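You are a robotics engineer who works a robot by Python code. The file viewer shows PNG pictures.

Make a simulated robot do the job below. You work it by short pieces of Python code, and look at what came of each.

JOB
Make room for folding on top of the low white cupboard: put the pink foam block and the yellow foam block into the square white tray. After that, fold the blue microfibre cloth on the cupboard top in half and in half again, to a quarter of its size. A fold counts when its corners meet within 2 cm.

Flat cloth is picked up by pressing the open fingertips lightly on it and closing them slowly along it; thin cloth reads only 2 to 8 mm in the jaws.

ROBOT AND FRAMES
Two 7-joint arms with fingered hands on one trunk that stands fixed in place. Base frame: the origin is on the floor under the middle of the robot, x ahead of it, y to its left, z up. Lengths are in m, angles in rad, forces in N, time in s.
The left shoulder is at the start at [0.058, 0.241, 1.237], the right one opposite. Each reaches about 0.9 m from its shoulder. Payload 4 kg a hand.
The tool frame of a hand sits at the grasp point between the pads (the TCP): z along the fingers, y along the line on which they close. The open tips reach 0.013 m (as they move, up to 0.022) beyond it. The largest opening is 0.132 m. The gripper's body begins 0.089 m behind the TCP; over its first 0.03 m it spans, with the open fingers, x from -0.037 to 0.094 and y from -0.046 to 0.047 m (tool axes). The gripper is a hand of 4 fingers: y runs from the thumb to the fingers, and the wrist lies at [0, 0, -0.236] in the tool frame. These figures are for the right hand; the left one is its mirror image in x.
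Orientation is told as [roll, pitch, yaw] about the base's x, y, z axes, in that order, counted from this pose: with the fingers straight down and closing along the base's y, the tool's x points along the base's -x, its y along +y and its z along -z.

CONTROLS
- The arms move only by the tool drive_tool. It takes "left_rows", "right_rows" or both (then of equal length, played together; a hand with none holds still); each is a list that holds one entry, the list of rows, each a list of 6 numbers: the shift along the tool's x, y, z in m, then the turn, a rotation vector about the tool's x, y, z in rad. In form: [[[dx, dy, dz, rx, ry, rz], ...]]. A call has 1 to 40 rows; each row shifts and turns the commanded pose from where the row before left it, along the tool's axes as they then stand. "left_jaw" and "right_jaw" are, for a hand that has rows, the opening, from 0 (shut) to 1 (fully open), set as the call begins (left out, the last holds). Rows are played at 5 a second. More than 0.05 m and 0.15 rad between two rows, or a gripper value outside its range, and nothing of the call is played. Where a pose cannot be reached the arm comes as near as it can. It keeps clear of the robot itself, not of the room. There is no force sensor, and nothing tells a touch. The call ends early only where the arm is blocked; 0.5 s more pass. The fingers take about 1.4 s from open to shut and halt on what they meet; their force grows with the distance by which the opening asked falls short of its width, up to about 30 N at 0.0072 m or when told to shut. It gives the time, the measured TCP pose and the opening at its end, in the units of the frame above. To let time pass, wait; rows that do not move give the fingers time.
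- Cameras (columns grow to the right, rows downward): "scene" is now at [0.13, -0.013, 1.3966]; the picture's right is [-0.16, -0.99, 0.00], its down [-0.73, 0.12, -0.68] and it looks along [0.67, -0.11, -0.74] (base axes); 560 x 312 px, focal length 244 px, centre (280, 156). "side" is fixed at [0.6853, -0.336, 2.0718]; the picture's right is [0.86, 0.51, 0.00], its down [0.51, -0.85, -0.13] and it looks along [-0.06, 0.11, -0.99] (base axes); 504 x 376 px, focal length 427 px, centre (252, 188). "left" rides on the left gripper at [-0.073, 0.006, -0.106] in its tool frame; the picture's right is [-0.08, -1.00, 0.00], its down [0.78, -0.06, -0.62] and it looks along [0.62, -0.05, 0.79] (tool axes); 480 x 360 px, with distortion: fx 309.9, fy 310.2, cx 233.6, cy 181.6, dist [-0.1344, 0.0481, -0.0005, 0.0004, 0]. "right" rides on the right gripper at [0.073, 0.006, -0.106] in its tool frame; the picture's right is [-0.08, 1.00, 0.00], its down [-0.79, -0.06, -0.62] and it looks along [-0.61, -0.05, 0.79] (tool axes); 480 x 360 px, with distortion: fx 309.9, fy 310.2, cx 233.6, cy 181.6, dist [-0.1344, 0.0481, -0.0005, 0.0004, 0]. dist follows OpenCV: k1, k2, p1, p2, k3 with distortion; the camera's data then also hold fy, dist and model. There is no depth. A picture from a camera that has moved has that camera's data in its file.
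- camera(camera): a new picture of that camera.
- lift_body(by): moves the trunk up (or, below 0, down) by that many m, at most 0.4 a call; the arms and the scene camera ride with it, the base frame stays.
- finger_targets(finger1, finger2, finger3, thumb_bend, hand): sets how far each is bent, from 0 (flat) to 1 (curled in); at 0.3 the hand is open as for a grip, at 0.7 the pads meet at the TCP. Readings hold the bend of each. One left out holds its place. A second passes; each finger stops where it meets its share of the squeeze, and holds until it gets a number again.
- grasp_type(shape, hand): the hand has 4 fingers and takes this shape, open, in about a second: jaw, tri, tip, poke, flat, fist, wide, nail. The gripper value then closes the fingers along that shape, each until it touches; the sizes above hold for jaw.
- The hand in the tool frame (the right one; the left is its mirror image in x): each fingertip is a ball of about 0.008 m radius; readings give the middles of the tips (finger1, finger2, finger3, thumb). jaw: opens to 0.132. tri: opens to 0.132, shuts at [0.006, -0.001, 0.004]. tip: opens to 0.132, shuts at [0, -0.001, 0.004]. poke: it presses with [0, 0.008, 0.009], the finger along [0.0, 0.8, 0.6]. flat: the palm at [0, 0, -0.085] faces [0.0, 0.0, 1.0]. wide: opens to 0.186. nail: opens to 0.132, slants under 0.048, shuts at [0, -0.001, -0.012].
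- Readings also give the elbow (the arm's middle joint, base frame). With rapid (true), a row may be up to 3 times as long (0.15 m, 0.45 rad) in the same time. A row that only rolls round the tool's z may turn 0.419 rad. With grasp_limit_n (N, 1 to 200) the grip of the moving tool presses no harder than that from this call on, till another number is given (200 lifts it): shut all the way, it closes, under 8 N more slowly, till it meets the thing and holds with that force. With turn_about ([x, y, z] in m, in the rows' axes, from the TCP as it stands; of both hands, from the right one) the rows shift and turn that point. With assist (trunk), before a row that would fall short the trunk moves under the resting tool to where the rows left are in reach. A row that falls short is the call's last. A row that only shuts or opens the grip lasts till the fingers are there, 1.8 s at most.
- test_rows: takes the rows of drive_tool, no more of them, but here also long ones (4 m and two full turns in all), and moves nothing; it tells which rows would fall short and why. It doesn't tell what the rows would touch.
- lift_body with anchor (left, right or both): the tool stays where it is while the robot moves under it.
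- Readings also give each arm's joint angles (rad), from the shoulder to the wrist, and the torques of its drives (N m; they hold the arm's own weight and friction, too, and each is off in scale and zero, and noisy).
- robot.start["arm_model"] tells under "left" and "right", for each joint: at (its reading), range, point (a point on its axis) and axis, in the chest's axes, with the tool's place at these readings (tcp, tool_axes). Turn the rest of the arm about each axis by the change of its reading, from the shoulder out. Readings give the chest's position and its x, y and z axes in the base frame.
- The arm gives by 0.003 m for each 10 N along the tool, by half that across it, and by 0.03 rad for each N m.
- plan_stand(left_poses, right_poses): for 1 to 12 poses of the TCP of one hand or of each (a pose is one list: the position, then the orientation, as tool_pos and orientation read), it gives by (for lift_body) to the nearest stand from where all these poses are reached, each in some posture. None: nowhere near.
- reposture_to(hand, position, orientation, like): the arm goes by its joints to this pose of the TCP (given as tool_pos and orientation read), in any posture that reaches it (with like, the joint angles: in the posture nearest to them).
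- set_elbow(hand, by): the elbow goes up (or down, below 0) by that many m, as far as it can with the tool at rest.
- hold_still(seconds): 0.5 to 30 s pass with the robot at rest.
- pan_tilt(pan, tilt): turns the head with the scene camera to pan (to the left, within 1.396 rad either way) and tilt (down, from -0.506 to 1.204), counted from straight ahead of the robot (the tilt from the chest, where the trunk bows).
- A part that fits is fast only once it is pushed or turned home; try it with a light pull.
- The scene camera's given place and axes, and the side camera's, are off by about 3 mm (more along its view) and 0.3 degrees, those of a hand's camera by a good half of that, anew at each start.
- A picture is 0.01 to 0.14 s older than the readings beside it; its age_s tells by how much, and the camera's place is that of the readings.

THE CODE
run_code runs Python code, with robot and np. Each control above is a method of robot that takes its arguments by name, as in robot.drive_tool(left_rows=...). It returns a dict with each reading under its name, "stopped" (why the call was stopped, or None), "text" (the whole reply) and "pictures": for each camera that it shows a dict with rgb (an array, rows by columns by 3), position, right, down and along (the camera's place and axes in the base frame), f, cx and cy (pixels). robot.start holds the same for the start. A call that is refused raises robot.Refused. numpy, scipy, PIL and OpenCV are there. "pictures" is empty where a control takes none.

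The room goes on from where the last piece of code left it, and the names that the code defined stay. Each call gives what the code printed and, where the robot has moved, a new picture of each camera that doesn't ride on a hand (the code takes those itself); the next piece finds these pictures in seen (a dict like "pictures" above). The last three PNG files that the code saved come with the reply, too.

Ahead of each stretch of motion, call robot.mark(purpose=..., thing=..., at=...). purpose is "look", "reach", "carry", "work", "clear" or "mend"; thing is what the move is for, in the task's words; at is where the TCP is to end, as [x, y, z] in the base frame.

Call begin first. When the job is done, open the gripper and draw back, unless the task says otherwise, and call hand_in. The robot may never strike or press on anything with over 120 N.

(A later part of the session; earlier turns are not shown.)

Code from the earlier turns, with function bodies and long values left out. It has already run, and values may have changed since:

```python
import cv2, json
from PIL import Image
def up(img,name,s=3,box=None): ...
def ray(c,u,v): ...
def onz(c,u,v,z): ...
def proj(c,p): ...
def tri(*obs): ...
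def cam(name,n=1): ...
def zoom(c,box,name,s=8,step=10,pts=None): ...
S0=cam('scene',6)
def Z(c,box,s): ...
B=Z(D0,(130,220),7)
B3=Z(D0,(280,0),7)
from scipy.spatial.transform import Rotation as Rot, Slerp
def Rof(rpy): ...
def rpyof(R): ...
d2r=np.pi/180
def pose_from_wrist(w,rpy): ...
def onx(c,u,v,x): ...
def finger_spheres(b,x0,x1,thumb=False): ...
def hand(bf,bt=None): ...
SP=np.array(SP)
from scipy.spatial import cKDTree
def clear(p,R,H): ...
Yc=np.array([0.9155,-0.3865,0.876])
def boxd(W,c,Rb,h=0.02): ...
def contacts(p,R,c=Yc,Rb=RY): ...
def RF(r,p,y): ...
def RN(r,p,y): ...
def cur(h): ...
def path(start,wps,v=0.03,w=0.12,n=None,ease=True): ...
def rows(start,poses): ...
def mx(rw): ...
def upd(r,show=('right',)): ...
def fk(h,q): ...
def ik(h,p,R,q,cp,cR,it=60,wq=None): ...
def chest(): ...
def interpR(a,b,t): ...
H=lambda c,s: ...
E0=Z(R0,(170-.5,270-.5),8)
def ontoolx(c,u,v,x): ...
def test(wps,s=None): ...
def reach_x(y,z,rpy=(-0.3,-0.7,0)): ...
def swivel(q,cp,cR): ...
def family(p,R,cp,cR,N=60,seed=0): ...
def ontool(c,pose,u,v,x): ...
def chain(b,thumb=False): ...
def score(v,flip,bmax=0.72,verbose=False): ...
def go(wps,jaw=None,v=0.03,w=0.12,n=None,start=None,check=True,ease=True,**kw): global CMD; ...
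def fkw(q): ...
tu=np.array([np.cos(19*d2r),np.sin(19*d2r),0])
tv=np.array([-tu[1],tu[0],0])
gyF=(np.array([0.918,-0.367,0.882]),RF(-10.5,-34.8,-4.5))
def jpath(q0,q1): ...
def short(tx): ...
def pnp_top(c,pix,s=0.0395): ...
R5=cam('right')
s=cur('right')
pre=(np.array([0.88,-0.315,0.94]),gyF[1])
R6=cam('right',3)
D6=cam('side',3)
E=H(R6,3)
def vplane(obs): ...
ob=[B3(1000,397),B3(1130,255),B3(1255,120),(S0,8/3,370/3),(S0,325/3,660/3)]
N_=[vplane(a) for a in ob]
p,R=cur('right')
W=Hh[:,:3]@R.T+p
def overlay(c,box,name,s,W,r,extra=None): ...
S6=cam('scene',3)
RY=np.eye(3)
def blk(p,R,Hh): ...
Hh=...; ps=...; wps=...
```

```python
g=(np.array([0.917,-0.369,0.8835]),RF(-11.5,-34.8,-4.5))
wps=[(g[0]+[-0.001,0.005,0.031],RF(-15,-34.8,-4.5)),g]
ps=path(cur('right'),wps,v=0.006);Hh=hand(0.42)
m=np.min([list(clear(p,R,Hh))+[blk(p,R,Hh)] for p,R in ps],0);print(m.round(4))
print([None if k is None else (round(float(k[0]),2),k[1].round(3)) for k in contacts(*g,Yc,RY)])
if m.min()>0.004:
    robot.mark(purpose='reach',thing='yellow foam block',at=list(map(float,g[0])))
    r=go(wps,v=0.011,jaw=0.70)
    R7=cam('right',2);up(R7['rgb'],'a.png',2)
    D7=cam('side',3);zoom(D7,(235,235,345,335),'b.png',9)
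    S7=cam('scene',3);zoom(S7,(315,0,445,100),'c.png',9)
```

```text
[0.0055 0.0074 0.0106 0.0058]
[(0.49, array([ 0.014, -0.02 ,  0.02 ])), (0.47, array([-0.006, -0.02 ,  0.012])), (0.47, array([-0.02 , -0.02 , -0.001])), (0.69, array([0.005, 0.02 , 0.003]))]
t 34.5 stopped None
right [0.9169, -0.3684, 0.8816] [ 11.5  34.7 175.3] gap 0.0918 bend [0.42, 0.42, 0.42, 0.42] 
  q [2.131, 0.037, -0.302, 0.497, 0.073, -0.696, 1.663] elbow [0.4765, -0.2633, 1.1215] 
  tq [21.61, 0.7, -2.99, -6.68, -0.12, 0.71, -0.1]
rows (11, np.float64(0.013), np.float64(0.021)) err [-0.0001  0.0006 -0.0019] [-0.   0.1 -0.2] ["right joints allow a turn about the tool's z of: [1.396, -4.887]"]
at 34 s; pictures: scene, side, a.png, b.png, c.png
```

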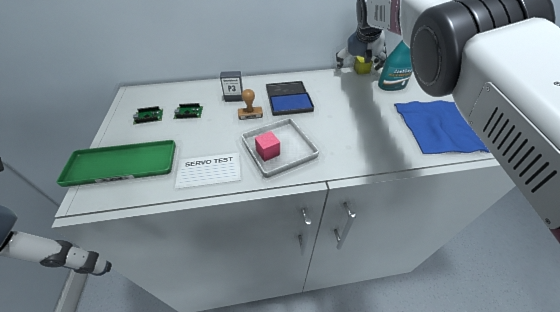

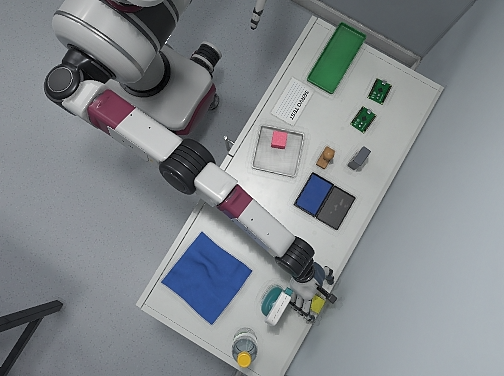

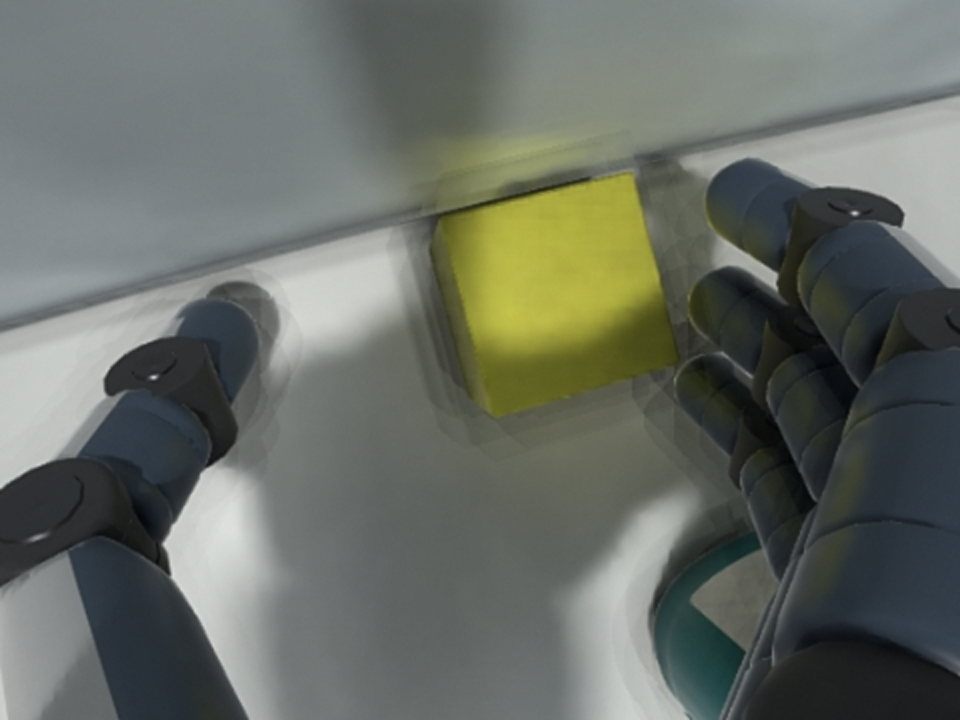

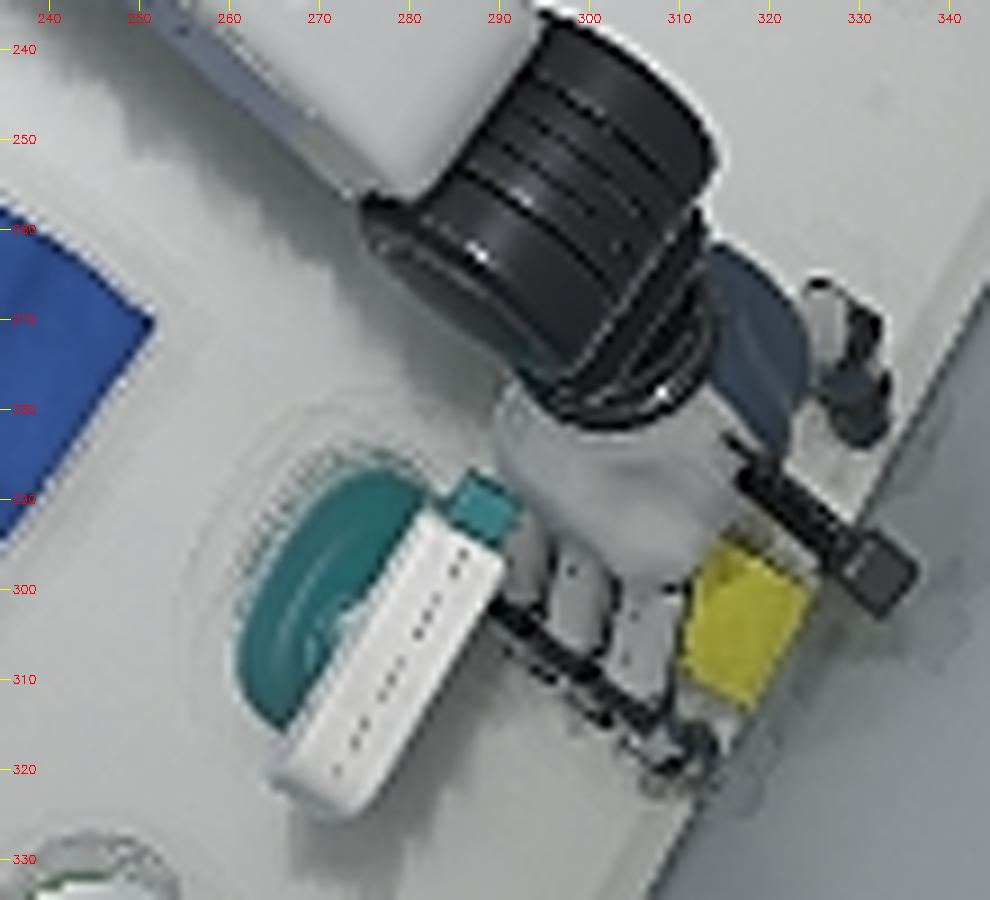

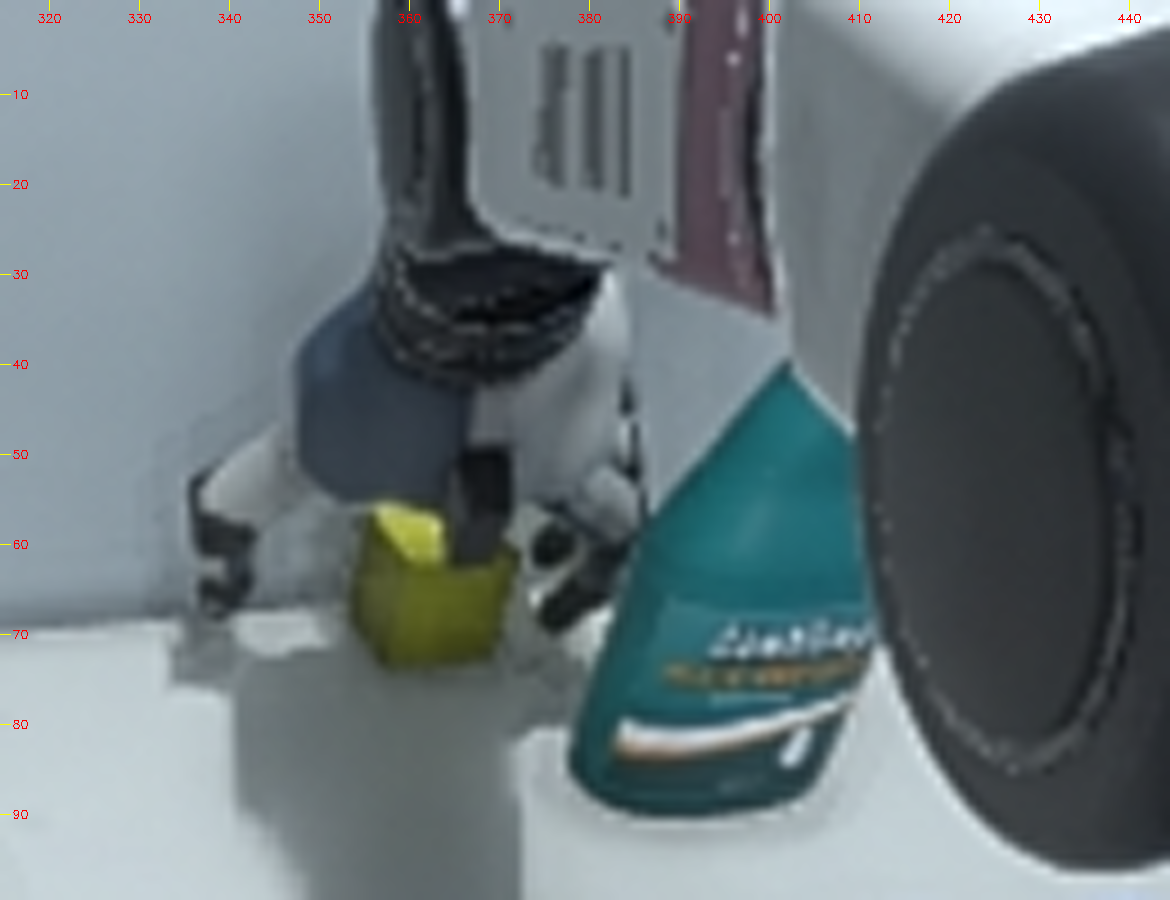

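```python
r=upd(robot.finger_targets(hand='right',finger1=0.51,finger2=0.515,finger3=0.515,thumb_bend=0.73))
print(r['right_fingertips']);print(r['text'][-450:])
R8=cam('right',2);up(R8['rgb'],'a.png',2)
```

```text
t 35.7 stopped None
right [0.9168, -0.3685, 0.8819] [ 11.5  34.7 175.3] gap 0.0585 bend [0.51, 0.51, 0.51, 0.58] 
  q [2.131, 0.037, -0.302, 0.497, 0.073, -0.696, 1.663] elbow [0.4765, -0.2633, 1.1215] 
  tq [21.37, 0.55, -2.94, -6.76, -0.11, 0.65, -0.09]
[[0.0233, 0.0414, 0.0052], [0.0007, 0.0397, 0.0061], [-0.0229, 0.0393, 0.0047], [-0.0004, -0.0306, 0.0032]]
7, 0.0397, 0.0061], [-0.0229, 0.0393, 0.0047], [-0.0004, -0.0306, 0.0032]]
right_joint angles: [2.131, 0.037, -0.302, 0.497, 0.073, -0.696, 1.663]
right_joint torques: [21.37, 0.55, -2.94, -6.76, -0.11, 0.65, -0.09]
right_elbow: [0.4765, -0.2633, 1.1215]
trunk travel left (down, up): [-0.101, 0.25]
chest position: [0.1205, -0.0006, 1.0905]
chest axes: [[0.9394, 0.0, -0.3427], [0.0, 1.0, 0.0], [0.3427, 0.0, 0.9394]]
head pan, tilt: [-0.164, 0.826]
at 36 s; pictures: scene, side, a.png
```

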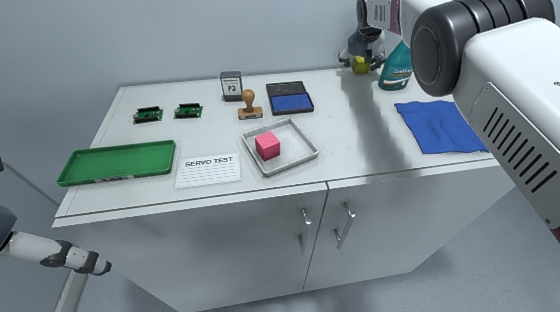

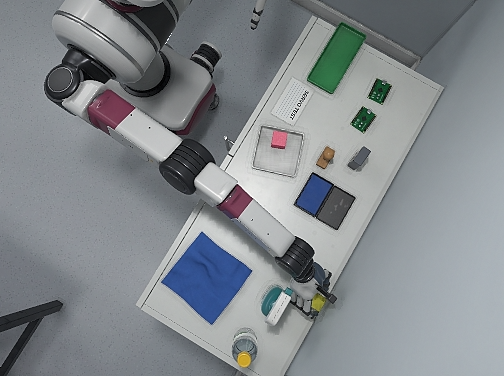

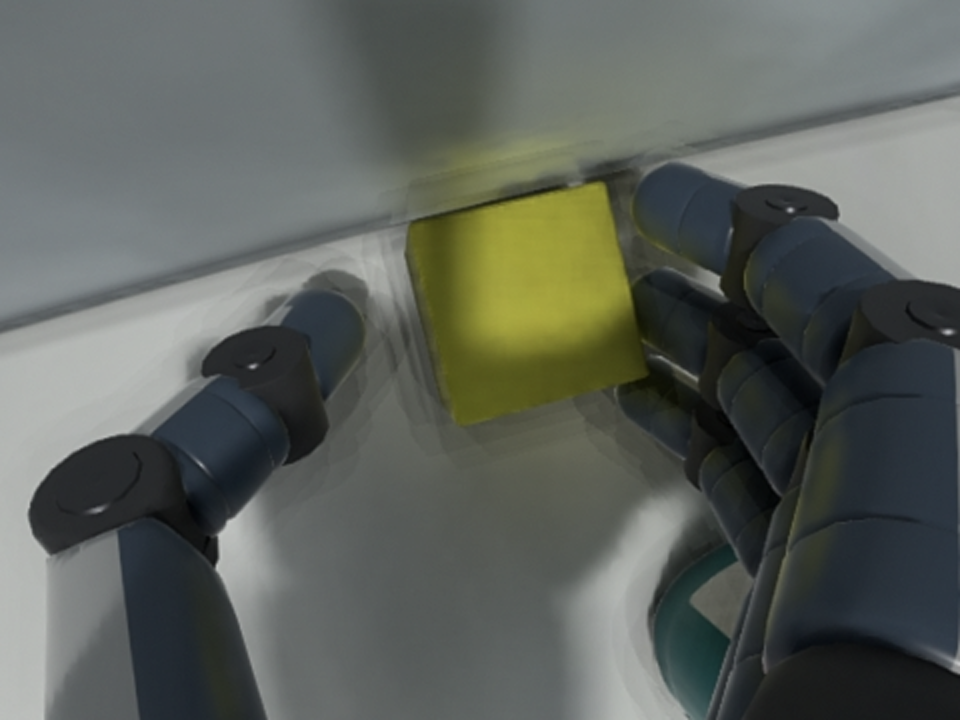

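```python
r=robot.camera(camera='right');print(r['text'][:1200])
up(r['pictures']['right']['rgb'],'a.png',2)
```

```text
taken
at 36 s; pictures: a.png
```

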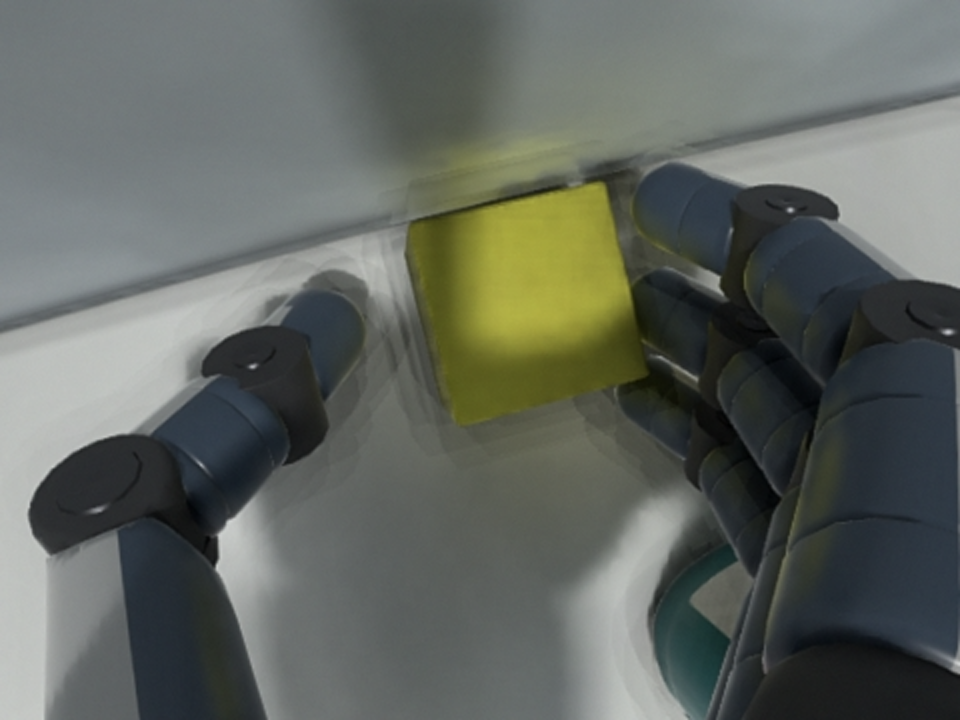

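```python
r=upd(robot.finger_targets(hand='right',thumb_bend=0.74))
print(r['right_fingertips'])
R8=cam('right',2);up(R8['rgb'],'a.png',2)
```

```text
t 37.0 stopped None
right [0.9168, -0.3684, 0.882] [ 11.5  34.7 175.3] gap 0.0431 bend [0.51, 0.49, 0.5, 0.69] 
  q [2.131, 0.037, -0.302, 0.497, 0.073, -0.696, 1.663] elbow [0.4765, -0.2633, 1.1215] 
  tq [21.68, 0.6, -3.02, -6.6, -0.12, 0.64, -0.13]
[[0.0233, 0.0414, 0.0052], [-0.0006, 0.0422, 0.0056], [-0.0232, 0.0396, 0.0042], [0.0, -0.013, 0.0039]]
at 37 s; pictures: scene, side, a.png
```

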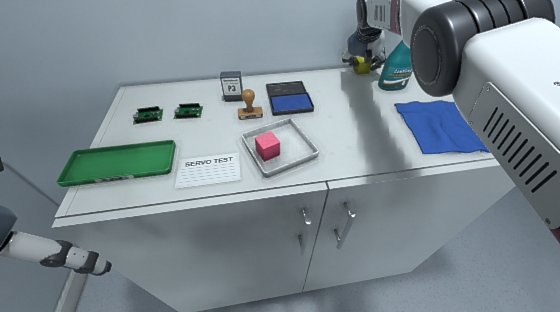

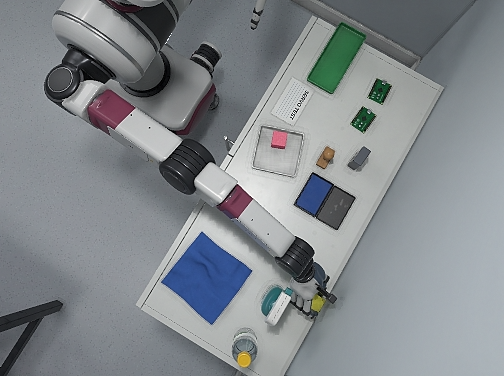

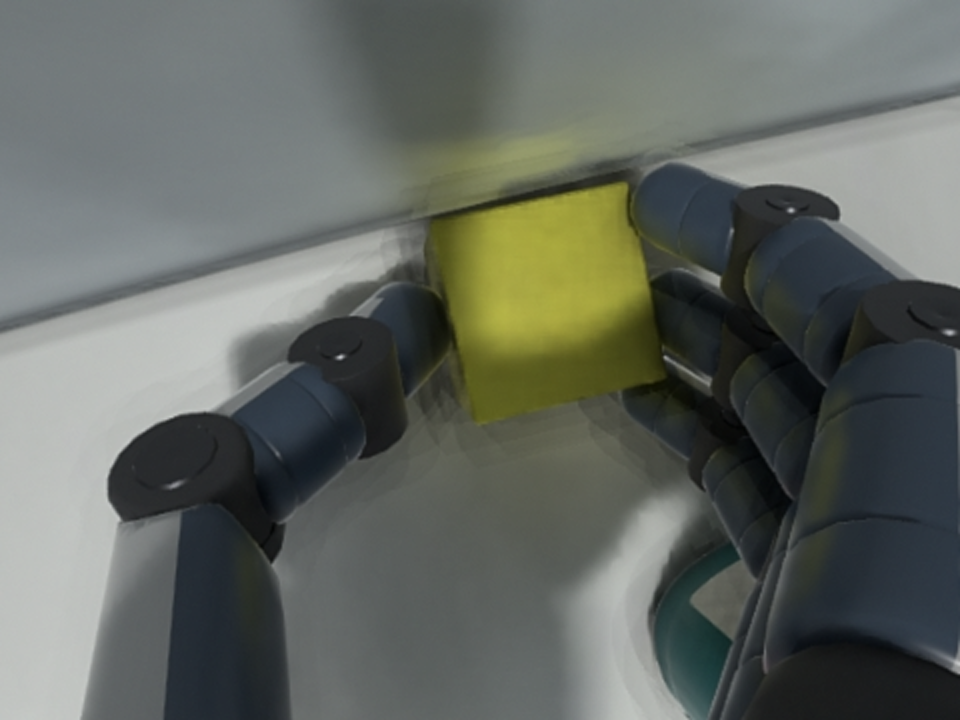

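```python
s=cur('right')
wps=[(s[0]+[-0.002,0.012,0.014],s[1]),(np.array([0.895,-0.315,0.925]),s[1]),(np.array([0.85,-0.27,0.95]),s[1])]
Hh=hand(0.5,0.69);print(np.min([clear(p,R,Hh) for p,R in path(s,wps,v=0.006)],0).round(4))
robot.mark(purpose='carry',thing='yellow foam block',at=[0.627,-0.098,0.888])
r=go(wps,v=0.02)
print(r['right_fingertips'])
R9=cam('right',2);up(R9['rgb'],'a.png',3)
```

```text
[0.0062 0.0102 0.0113]
t 39.4 stopped None
right [0.8512, -0.2695, 0.9495] [ 11.5  34.8 175.3] gap 0.0421 bend [0.51, 0.49, 0.5, 0.7] 
  q [2.539, -0.229, -0.288, 1.147, 0.108, -0.508, 1.759] elbow [0.4287, -0.1744, 1.2563] 
  tq [18.35, 3.22, -4.75, -6.43, -0.14, 0.56, -0.12]
rows (10, np.float64(0.018), np.float64(0.0)) err [ 0.0012  0.0005 -0.0005] [-0.  -0.1 -0. ] ["right joints allow a turn about the tool's z of: [0.698, -5.411]"]
[[0.0233, 0.0414, 0.0052], [-0.0006, 0.0422, 0.0056], [-0.0234, 0.0395, 0.0064], [-0.0003, -0.0116, 0.0043]]
at 39 s; pictures: scene, side, a.png
```

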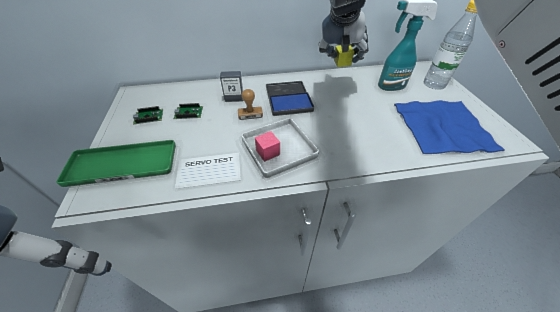

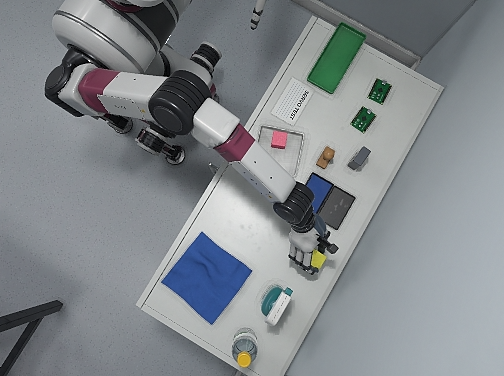

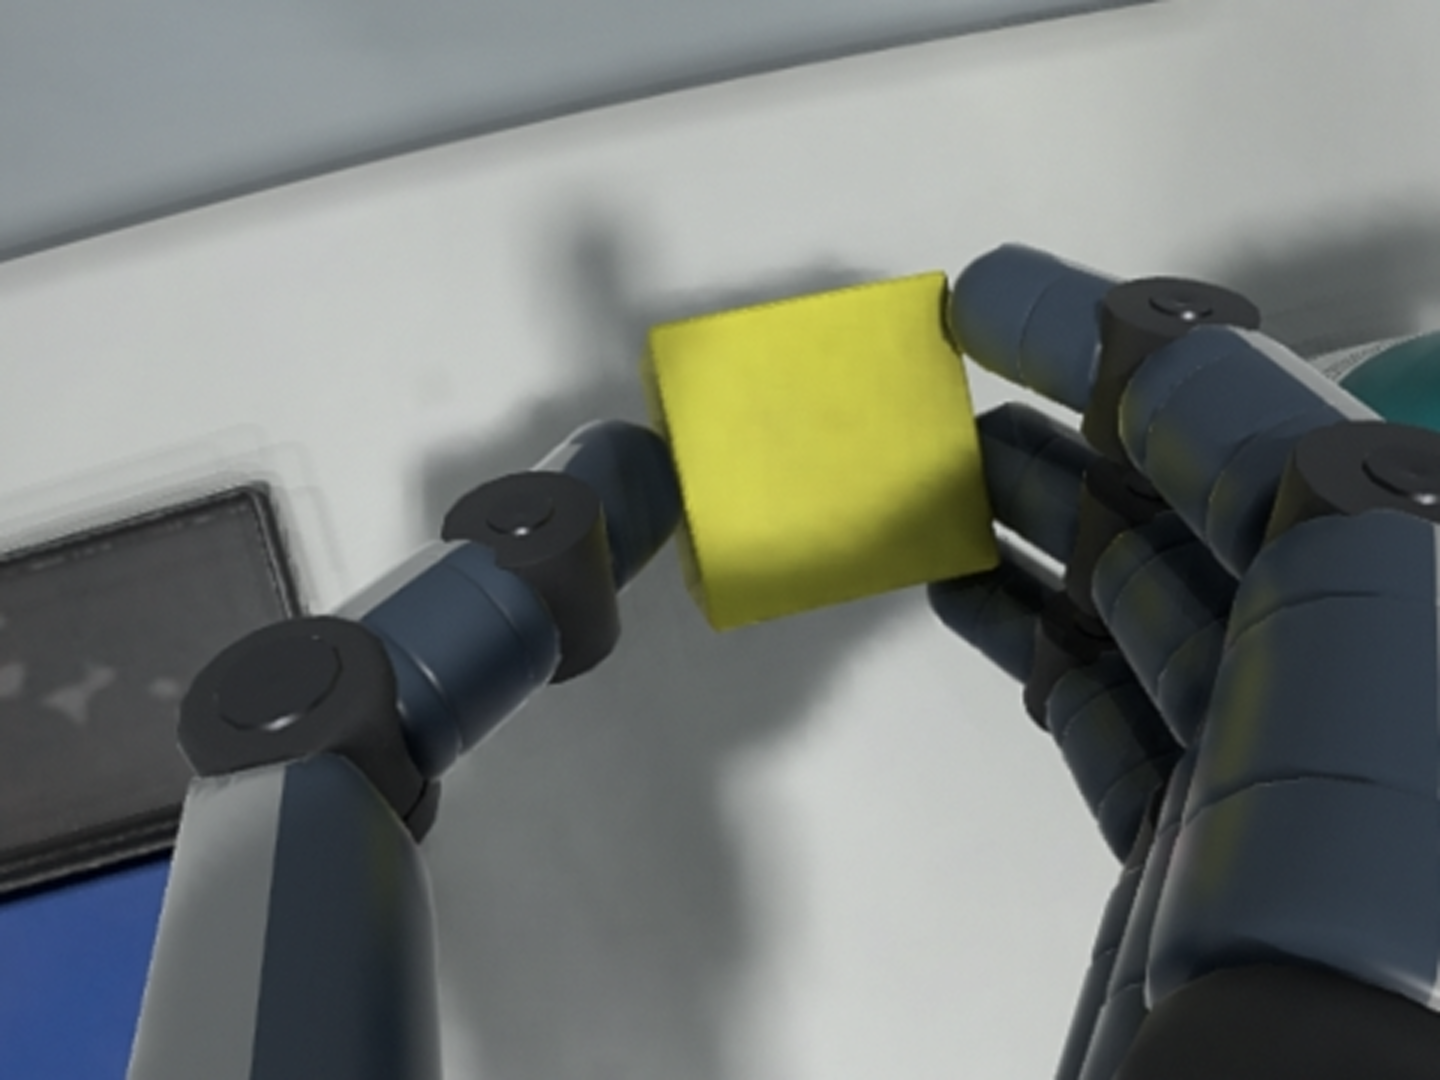

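```python
E=H(R9,3);s=cur('right')
c_,R_=pnp_top(R9,[E(*p)[1:] for p in ((650,328),(946,270),(999,566),(720,632))]);print(c_.round(4),Rot.from_matrix(R_).as_euler('xyz',True).round(1),'rel',(c_-s[0]).round(4))
E=H(R8,2);c8,R8_=pnp_top(R8,[E(*p)[1:] for p in ((432,220),(628,182),(667,380),(479,424))]);print(c8.round(4),Rot.from_matrix(R8_).as_euler('xyz',True).round(1),'rel',(c8-np.array([0.9168,-0.3684,0.882])).round(4))
E=H(R5,2);c5,R5_=pnp_top(R5,[E(*p)[1:] for p in ((343,219),(554,183),(582,390),(383,421))]);print('pink',c5.round(4),Rot.from_matrix(R5_).as_euler('xyz',True).round(1))
rim=np.array([onz(*E(*p),0.874) for p in ((190,166),(760,98),(290,655))]);print(rim.round(4))
Tc=np.r_[((rim[1]+rim[2])/2)[:2],0];print(Tc,(c5-Tc)@tu,(c5-Tc)@tv)
RIM=np.array([Tc+a*tu+b*tv+[0,0,z] for z in (0.865,0.874) for t in np.linspace(-0.059,0.059,40) for a,b in ((t,0.059),(t,-0.059),(0.059,t),(-0.059,t))]);RT=cKDTree(RIM)
rel=c_-s[0];rel[2]=-0.0075
for vv in (-0.020,-0.024):
    Q=Rot.from_euler('z',109*d2r).as_matrix();py=Tc+vv*tv+0.003*tu+[0,0,0.8785]-Q@rel;Ry_=Q@s[1]
    for Hh in (hand(0.5,0.69),hand(0.44,0.6)):
        W=Hh[:,:3]@Ry_.T+py;print(vv,py.round(4),'rim',(RT.query(W)[0]-Hh[:,3]).min().round(4),'pink',(boxd(W,np.r_[c5[:2],0.878],R5_)[0]-Hh[:,3]).min().round(4))
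```

```text
[ 0.8518 -0.2869  0.9405] [  3.5   0.3 -92.3] rel [ 0.0006 -0.0174 -0.009 ]
[ 0.9169 -0.386   0.8748] [  0.8   0.9 -92.6] rel [ 0.0001 -0.0176 -0.0072]
pink [ 0.6094 -0.0471  0.8767] [-1.   1.1 21.4]
[[ 0.5423 -0.0316  0.874 ]
 [ 0.6622  0.0083  0.874 ]
 [ 0.5824 -0.1531  0.874 ]]
[ 0.62228934 -0.07237237  0.        ] -0.003972237502968076 0.028100084743232265
-0.02 [ 0.6154 -0.0966  0.886 ] rim 0.0039 pink 0.0118
-0.02 [ 0.6154 -0.0966  0.886 ] rim 0.0043 pink 0.0173
-0.024 [ 0.6167 -0.1004  0.886 ] rim 0.0019 pink 0.0152
-0.024 [ 0.6167 -0.1004  0.886 ] rim 0.001 pink 0.0205
at 39 s; pictures: none, as the robot has not moved
```

```python
s=cur('right')
Qz=lambda a:Rot.from_euler('z',a*d2r).as_matrix()
lev=Rot.from_euler('x',-1.5*d2r).as_matrix()
Ry_=Qz(111)@lev@s[1];py=Tc-0.019*tv+0.003*tu+[0,0,0.8783]-Qz(111)@rel;py[2]=0.8862
wps=[(np.array([0.75,-0.205,0.965]),Qz(45)@s[1]),(np.array([0.645,-0.125,0.955]),Qz(98)@s[1]),(py+[0.001,-0.003,0.04],Ry_)]
ps=path(s,wps,v=0.028,w=0.125,ease=False)
ps=path(s,wps,n=len(ps)+1,v=0.028,w=0.125,ease=False)+[(py+[0.0005,-0.0015,z],Ry_) for z in (0.027,)]+[(py+[0,0,z],Ry_) for z in (0.016,0.008,0.003,0)]
rw=rows(s,ps);print(mx(rw));tx=test(ps);print(short(tx))
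if 'fall short' not in tx:
    robot.mark(purpose='carry',thing='yellow foam block',at=list(map(float,py)))
    r=upd(robot.drive_tool(right_rows=[rw]));CMD=ps[-1];print(py,cur('right')[0]-py)
    R10=cam('right');up(R10['rgb'],'a.png',2)
```

```text
(22, np.float64(0.027), np.float64(0.114))
every row is in reach
t 44.1 stopped None
right [0.6129, -0.0961, 0.8869] [ 13.6  35.1 -72.4] gap 0.0418 bend [0.51, 0.49, 0.51, 0.7] 
  q [2.517, 0.628, 0.702, 1.787, -0.454, -0.607, 0.105] elbow [0.3917, -0.4272, 1.2236] 
  tq [14.12, -1.15, 4.4, -2.67, 0.15, 0.19, -0.14]
[ 0.61525628 -0.09621373  0.8862    ] [-0.00235628  0.00011373  0.0007    ]
at 44 s; pictures: scene, side, a.png
```

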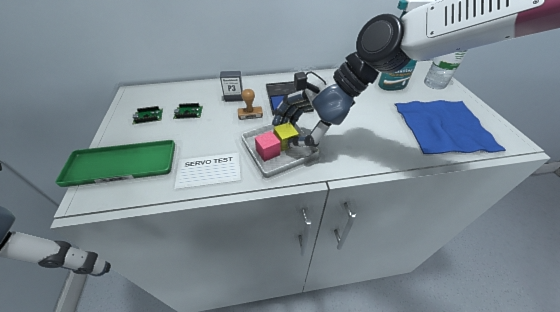

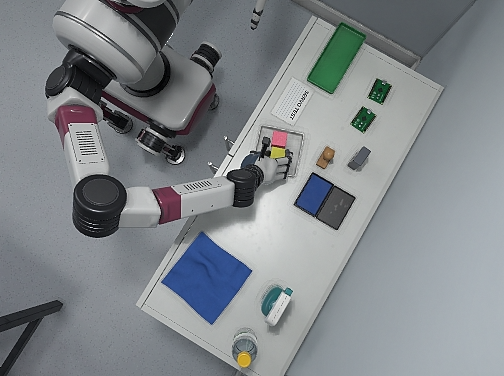

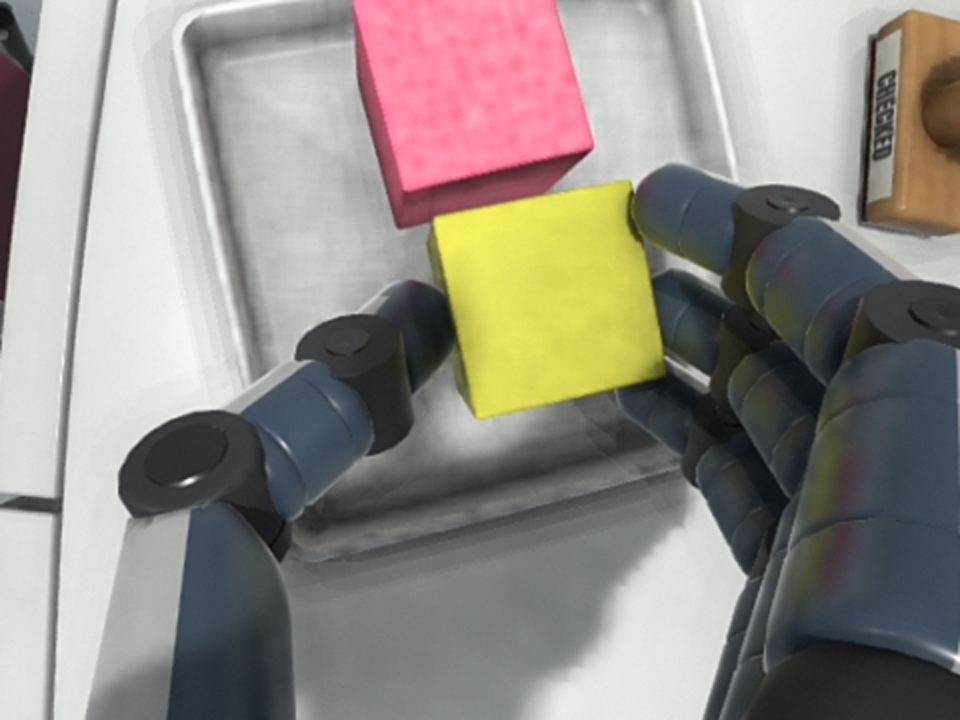

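```python
robot.mark(purpose='clear',thing='yellow foam block',at=list(map(float,py)))
r=upd(robot.finger_targets(hand='right',finger1=0.45,finger2=0.45,finger3=0.45,thumb_bend=0.61))
R11=cam('right');up(R11['rgb'],'a.png',2)
S11=cam('scene',5);zoom(S11,(380,85,520,170),'b.png',10)
D11=cam('side',5);zoom(D11,(145,220,270,335),'c.png',10)
```

```text
t 45.2 stopped None
right [0.6126, -0.0966, 0.8854] [ 13.5  35.1 -72.5] gap 0.0609 bend [0.45, 0.45, 0.45, 0.61] 
  q [2.517, 0.628, 0.702, 1.787, -0.454, -0.607, 0.105] elbow [0.3917, -0.4272, 1.2236] 
  tq [15.27, -1.58, 5.61, -3.18, 0.36, 0.31, -0.1]
at 45 s; pictures: scene, side, a.png, b.png, c.png
```

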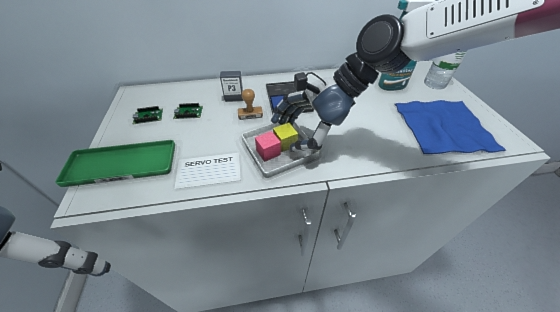

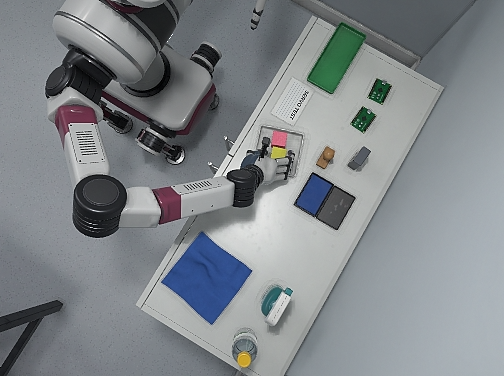

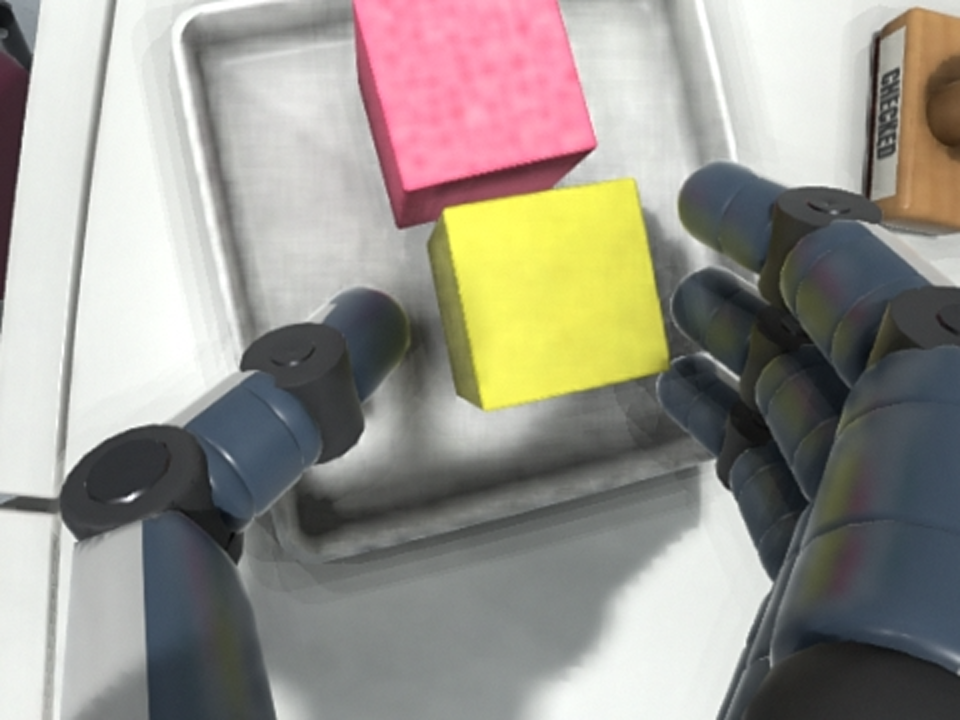

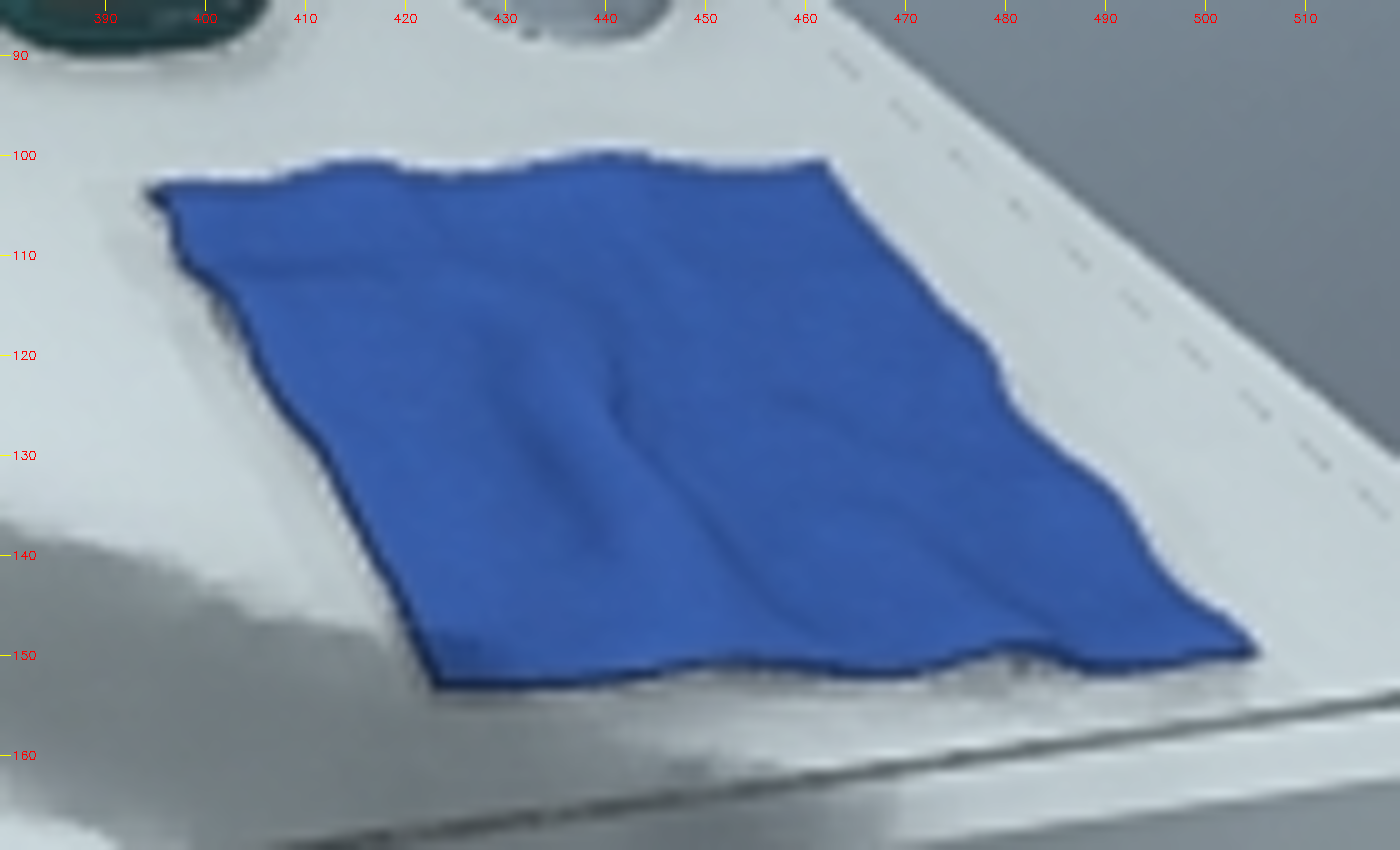

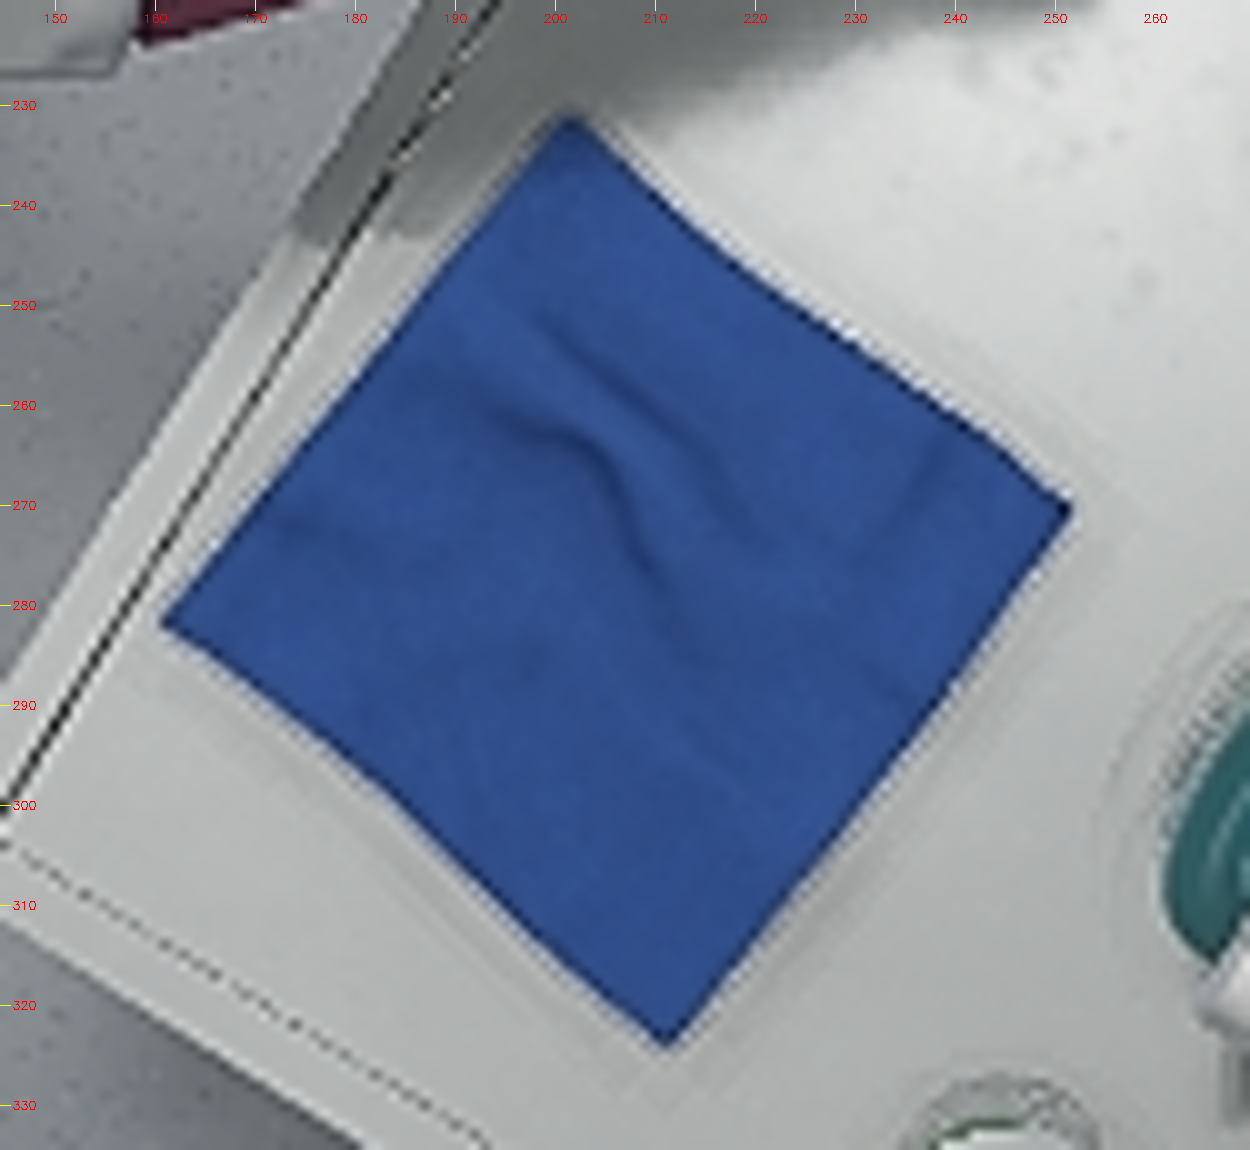

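```python
import time, scipy.sparse as sp
class Cloth:
    def __init__(s,N=11,L=0.185,ell=0.014,shear=1.0,dt=0.004,mu=0.8):
        s.N=N;s.h=h=L/(N-1);s.dt=dt;s.mu=mu
        g=np.arange(N)*h;s.x=np.array([[a,b-L/2,0] for a in g for b in g],float);s.v=np.zeros_like(s.x);n=N*N;I=lambda i,j:i*N+j
        Ed=[];K=[];T=[]
        for i in range(N):
            for j in range(N):
                if i<N-1:Ed.append((I(i,j),I(i+1,j)));K.append(1)
                if j<N-1:Ed.append((I(i,j),I(i,j+1)));K.append(1)
                if i<N-1 and j<N-1:
                    Ed.append((I(i,j),I(i+1,j+1)));K.append(shear)
                    T+=[(I(i,j),I(i+1,j),I(i+1,j+1)),(I(i,j),I(i+1,j+1),I(i,j+1))]
        s.T=np.array(T);s.E=np.array(Ed);m=h*h;s.m=m;s.k=np.array(K)*m*9.81/h*600
        s.l=np.linalg.norm(s.x[s.E[:,0]]-s.x[s.E[:,1]],axis=1)
        D=np.zeros((len(Ed),n));D[np.arange(len(Ed)),s.E[:,0]]=1;D[np.arange(len(Ed)),s.E[:,1]]=-1;s.DT=sp.csr_matrix(D.T)
        Bm=9.81*ell**3;Q=np.zeros((n,n))
        def add(ix,c,w):
            c=np.array(c,float);Q[np.ix_(ix,ix)]+=w*np.outer(c,c)
        for i in range(N):
            for j in range(N):
                if 0<i<N-1:add([I(i-1,j),I(i,j),I(i+1,j)],[1,-2,1],Bm/h**2)
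                if 0<j<N-1:add([I(i,j-1),I(i,j),I(i,j+1)],[1,-2,1],Bm/h**2)
                if i<N-1 and j<N-1:add([I(i,j),I(i+1,j),I(i+1,j+1),I(i,j+1)],[1,-1,1,-1],2*Bm/h**2)
        s.C=D.T@(s.k[:,None]*D)+Q;s.pin([])
    def pin(s,ix):
        s.ix=list(ix);s.w=s.k.max()*2;A_=s.C+np.eye(len(s.x))*s.m/s.dt**2
        A_[s.ix,s.ix]+=s.w;s.Ai=np.linalg.inv(A_)
    def step(s,tg=None,it=14):
        dt=s.dt;M=s.m/dt**2;x0=s.x;y=x0+dt*s.v*0.97+dt*dt*np.array([0,0,-9.81]);x=y.copy()
        f=getattr(s,'f',np.zeros_like(x))
        for k in range(it):
            d=x[s.E[:,0]]-x[s.E[:,1]];d*=(s.k*s.l/np.linalg.norm(d,axis=1))[:,None]
            b=M*y+s.DT@d
            if s.ix:b[s.ix]+=s.w*tg
            x=s.Ai@(b+f)
            fz=np.maximum(0,f[:,2]-M*x[:,2]);ft=f[:,:2]-M*(x[:,:2]-x0[:,:2]);nn=np.linalg.norm(ft,axis=1)+1e-12
            f=np.c_[ft*np.minimum(1,s.mu*fz/nn)[:,None],fz]
        s.f=f;s.v=(x-x0)/dt;s.x=x
    def corners(s):
        N=s.N;return s.x[[0,N-1,N*N-N,N*N-1]]
def draw(states,name,T):
    W=300;im=np.full((2*W,W*len(states),3),255,np.uint8)
    for k,x in enumerate(states):
        for row,(ax,dep) in enumerate(((np.array([[0,-1,0],[-1,0,0.]]),np.array([0,0,1.])),(np.array([[0.8,-0.6,0],[-0.25,-0.33,-0.9]]),np.array([-0.54,-0.72,0.42])))):
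            uv=(x-[0.09,0,0.02])@ax.T*1100+[W*k+W/2,W*row+W/2]
            for t in T[np.argsort((x[T]@dep).mean(1))]:
                nrm=np.cross(x[t[1]]-x[t[0]],x[t[2]]-x[t[0]]);c=nrm@dep/np.linalg.norm(nrm)
                col=(60,90,int(130+120*c)) if c>0 else (int(130-120*c),120,60)
                cv2.fillConvexPoly(im,uv[t].astype(np.int32),col);cv2.polylines(im,[uv[t].astype(np.int32)],True,(30,30,30),1)
    return im
def run(c,ix,f,Tt):
    if list(ix)!=c.ix:c.pin(ix)
    n=int(Tt/c.dt)
    for k in range(n): c.step(f((k+1)/n) if ix else None)
def Ry(a): return Rot.from_euler('y',a*d2r).as_matrix()
def foldsim(ell,shear,turn=60,H_=0.075,inner3=False,xe=0.012):
    c=Cloth(ell=ell,shear=shear);N=c.N;h=c.h;j=N//2
    ix=[(N-3)*N+j,(N-2)*N+j,(N-1)*N+j];x0=c.x[ix].copy();S=[]
    o=x0[0]+[0.002,0,0.008]
    def ridge(t):
        a=t*83*d2r;return np.array([x0[0],x0[0]+h*np.array([np.cos(a),0,np.sin(a)]),x0[0]+[2*h*np.cos(a),0,0]])
    run(c,ix,ridge,0.6);loc=ridge(1)-o;S.append(c.x.copy())
    def pose(t):
        x=o[0]+(xe+0.025-o[0])*(1-np.cos(np.pi*t))/2;z=o[2]+H_*np.sin(np.pi*t)*0.85+0.018*t
        return loc@Ry(-turn*min(1,t*1.3)).T+[x,0,z]
    for a,b in ((0,0.3),(0.3,0.55),(0.55,0.8),(0.8,1)):
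        run(c,ix,lambda t:pose(a+(b-a)*t),0.6);S.append(c.x.copy())
    run(c,[],None,0.8);S.append(c.x.copy());k=c.corners()
    print(ell,shear,turn,'d',(k[2]-k[0]).round(3),(k[3]-k[1]).round(3),'base',k[0].round(3));return draw(S,'',c.T)
t0=time.time()
ims=[foldsim(0.014,1.0),foldsim(0.014,0.003),foldsim(0.010,1.0)]
print(time.time()-t0);Image.fromarray(np.vstack(ims)).save('a.png')
```

```text
0.014 1.0 60 d [ 0.065  0.081 -0.   ] [ 0.005 -0.026  0.   ] base [ 0.001 -0.093  0.   ]
0.014 0.003 60 d [0.095 0.084 0.   ] [ 0.104 -0.087 -0.   ] base [ 0.001 -0.092 -0.   ]
0.01 1.0 60 d [ 0.052  0.089 -0.   ] [ 0.014 -0.037  0.   ] base [ 0.012 -0.091  0.   ]
9.480420112609863
at 45 s; pictures: a.png
```

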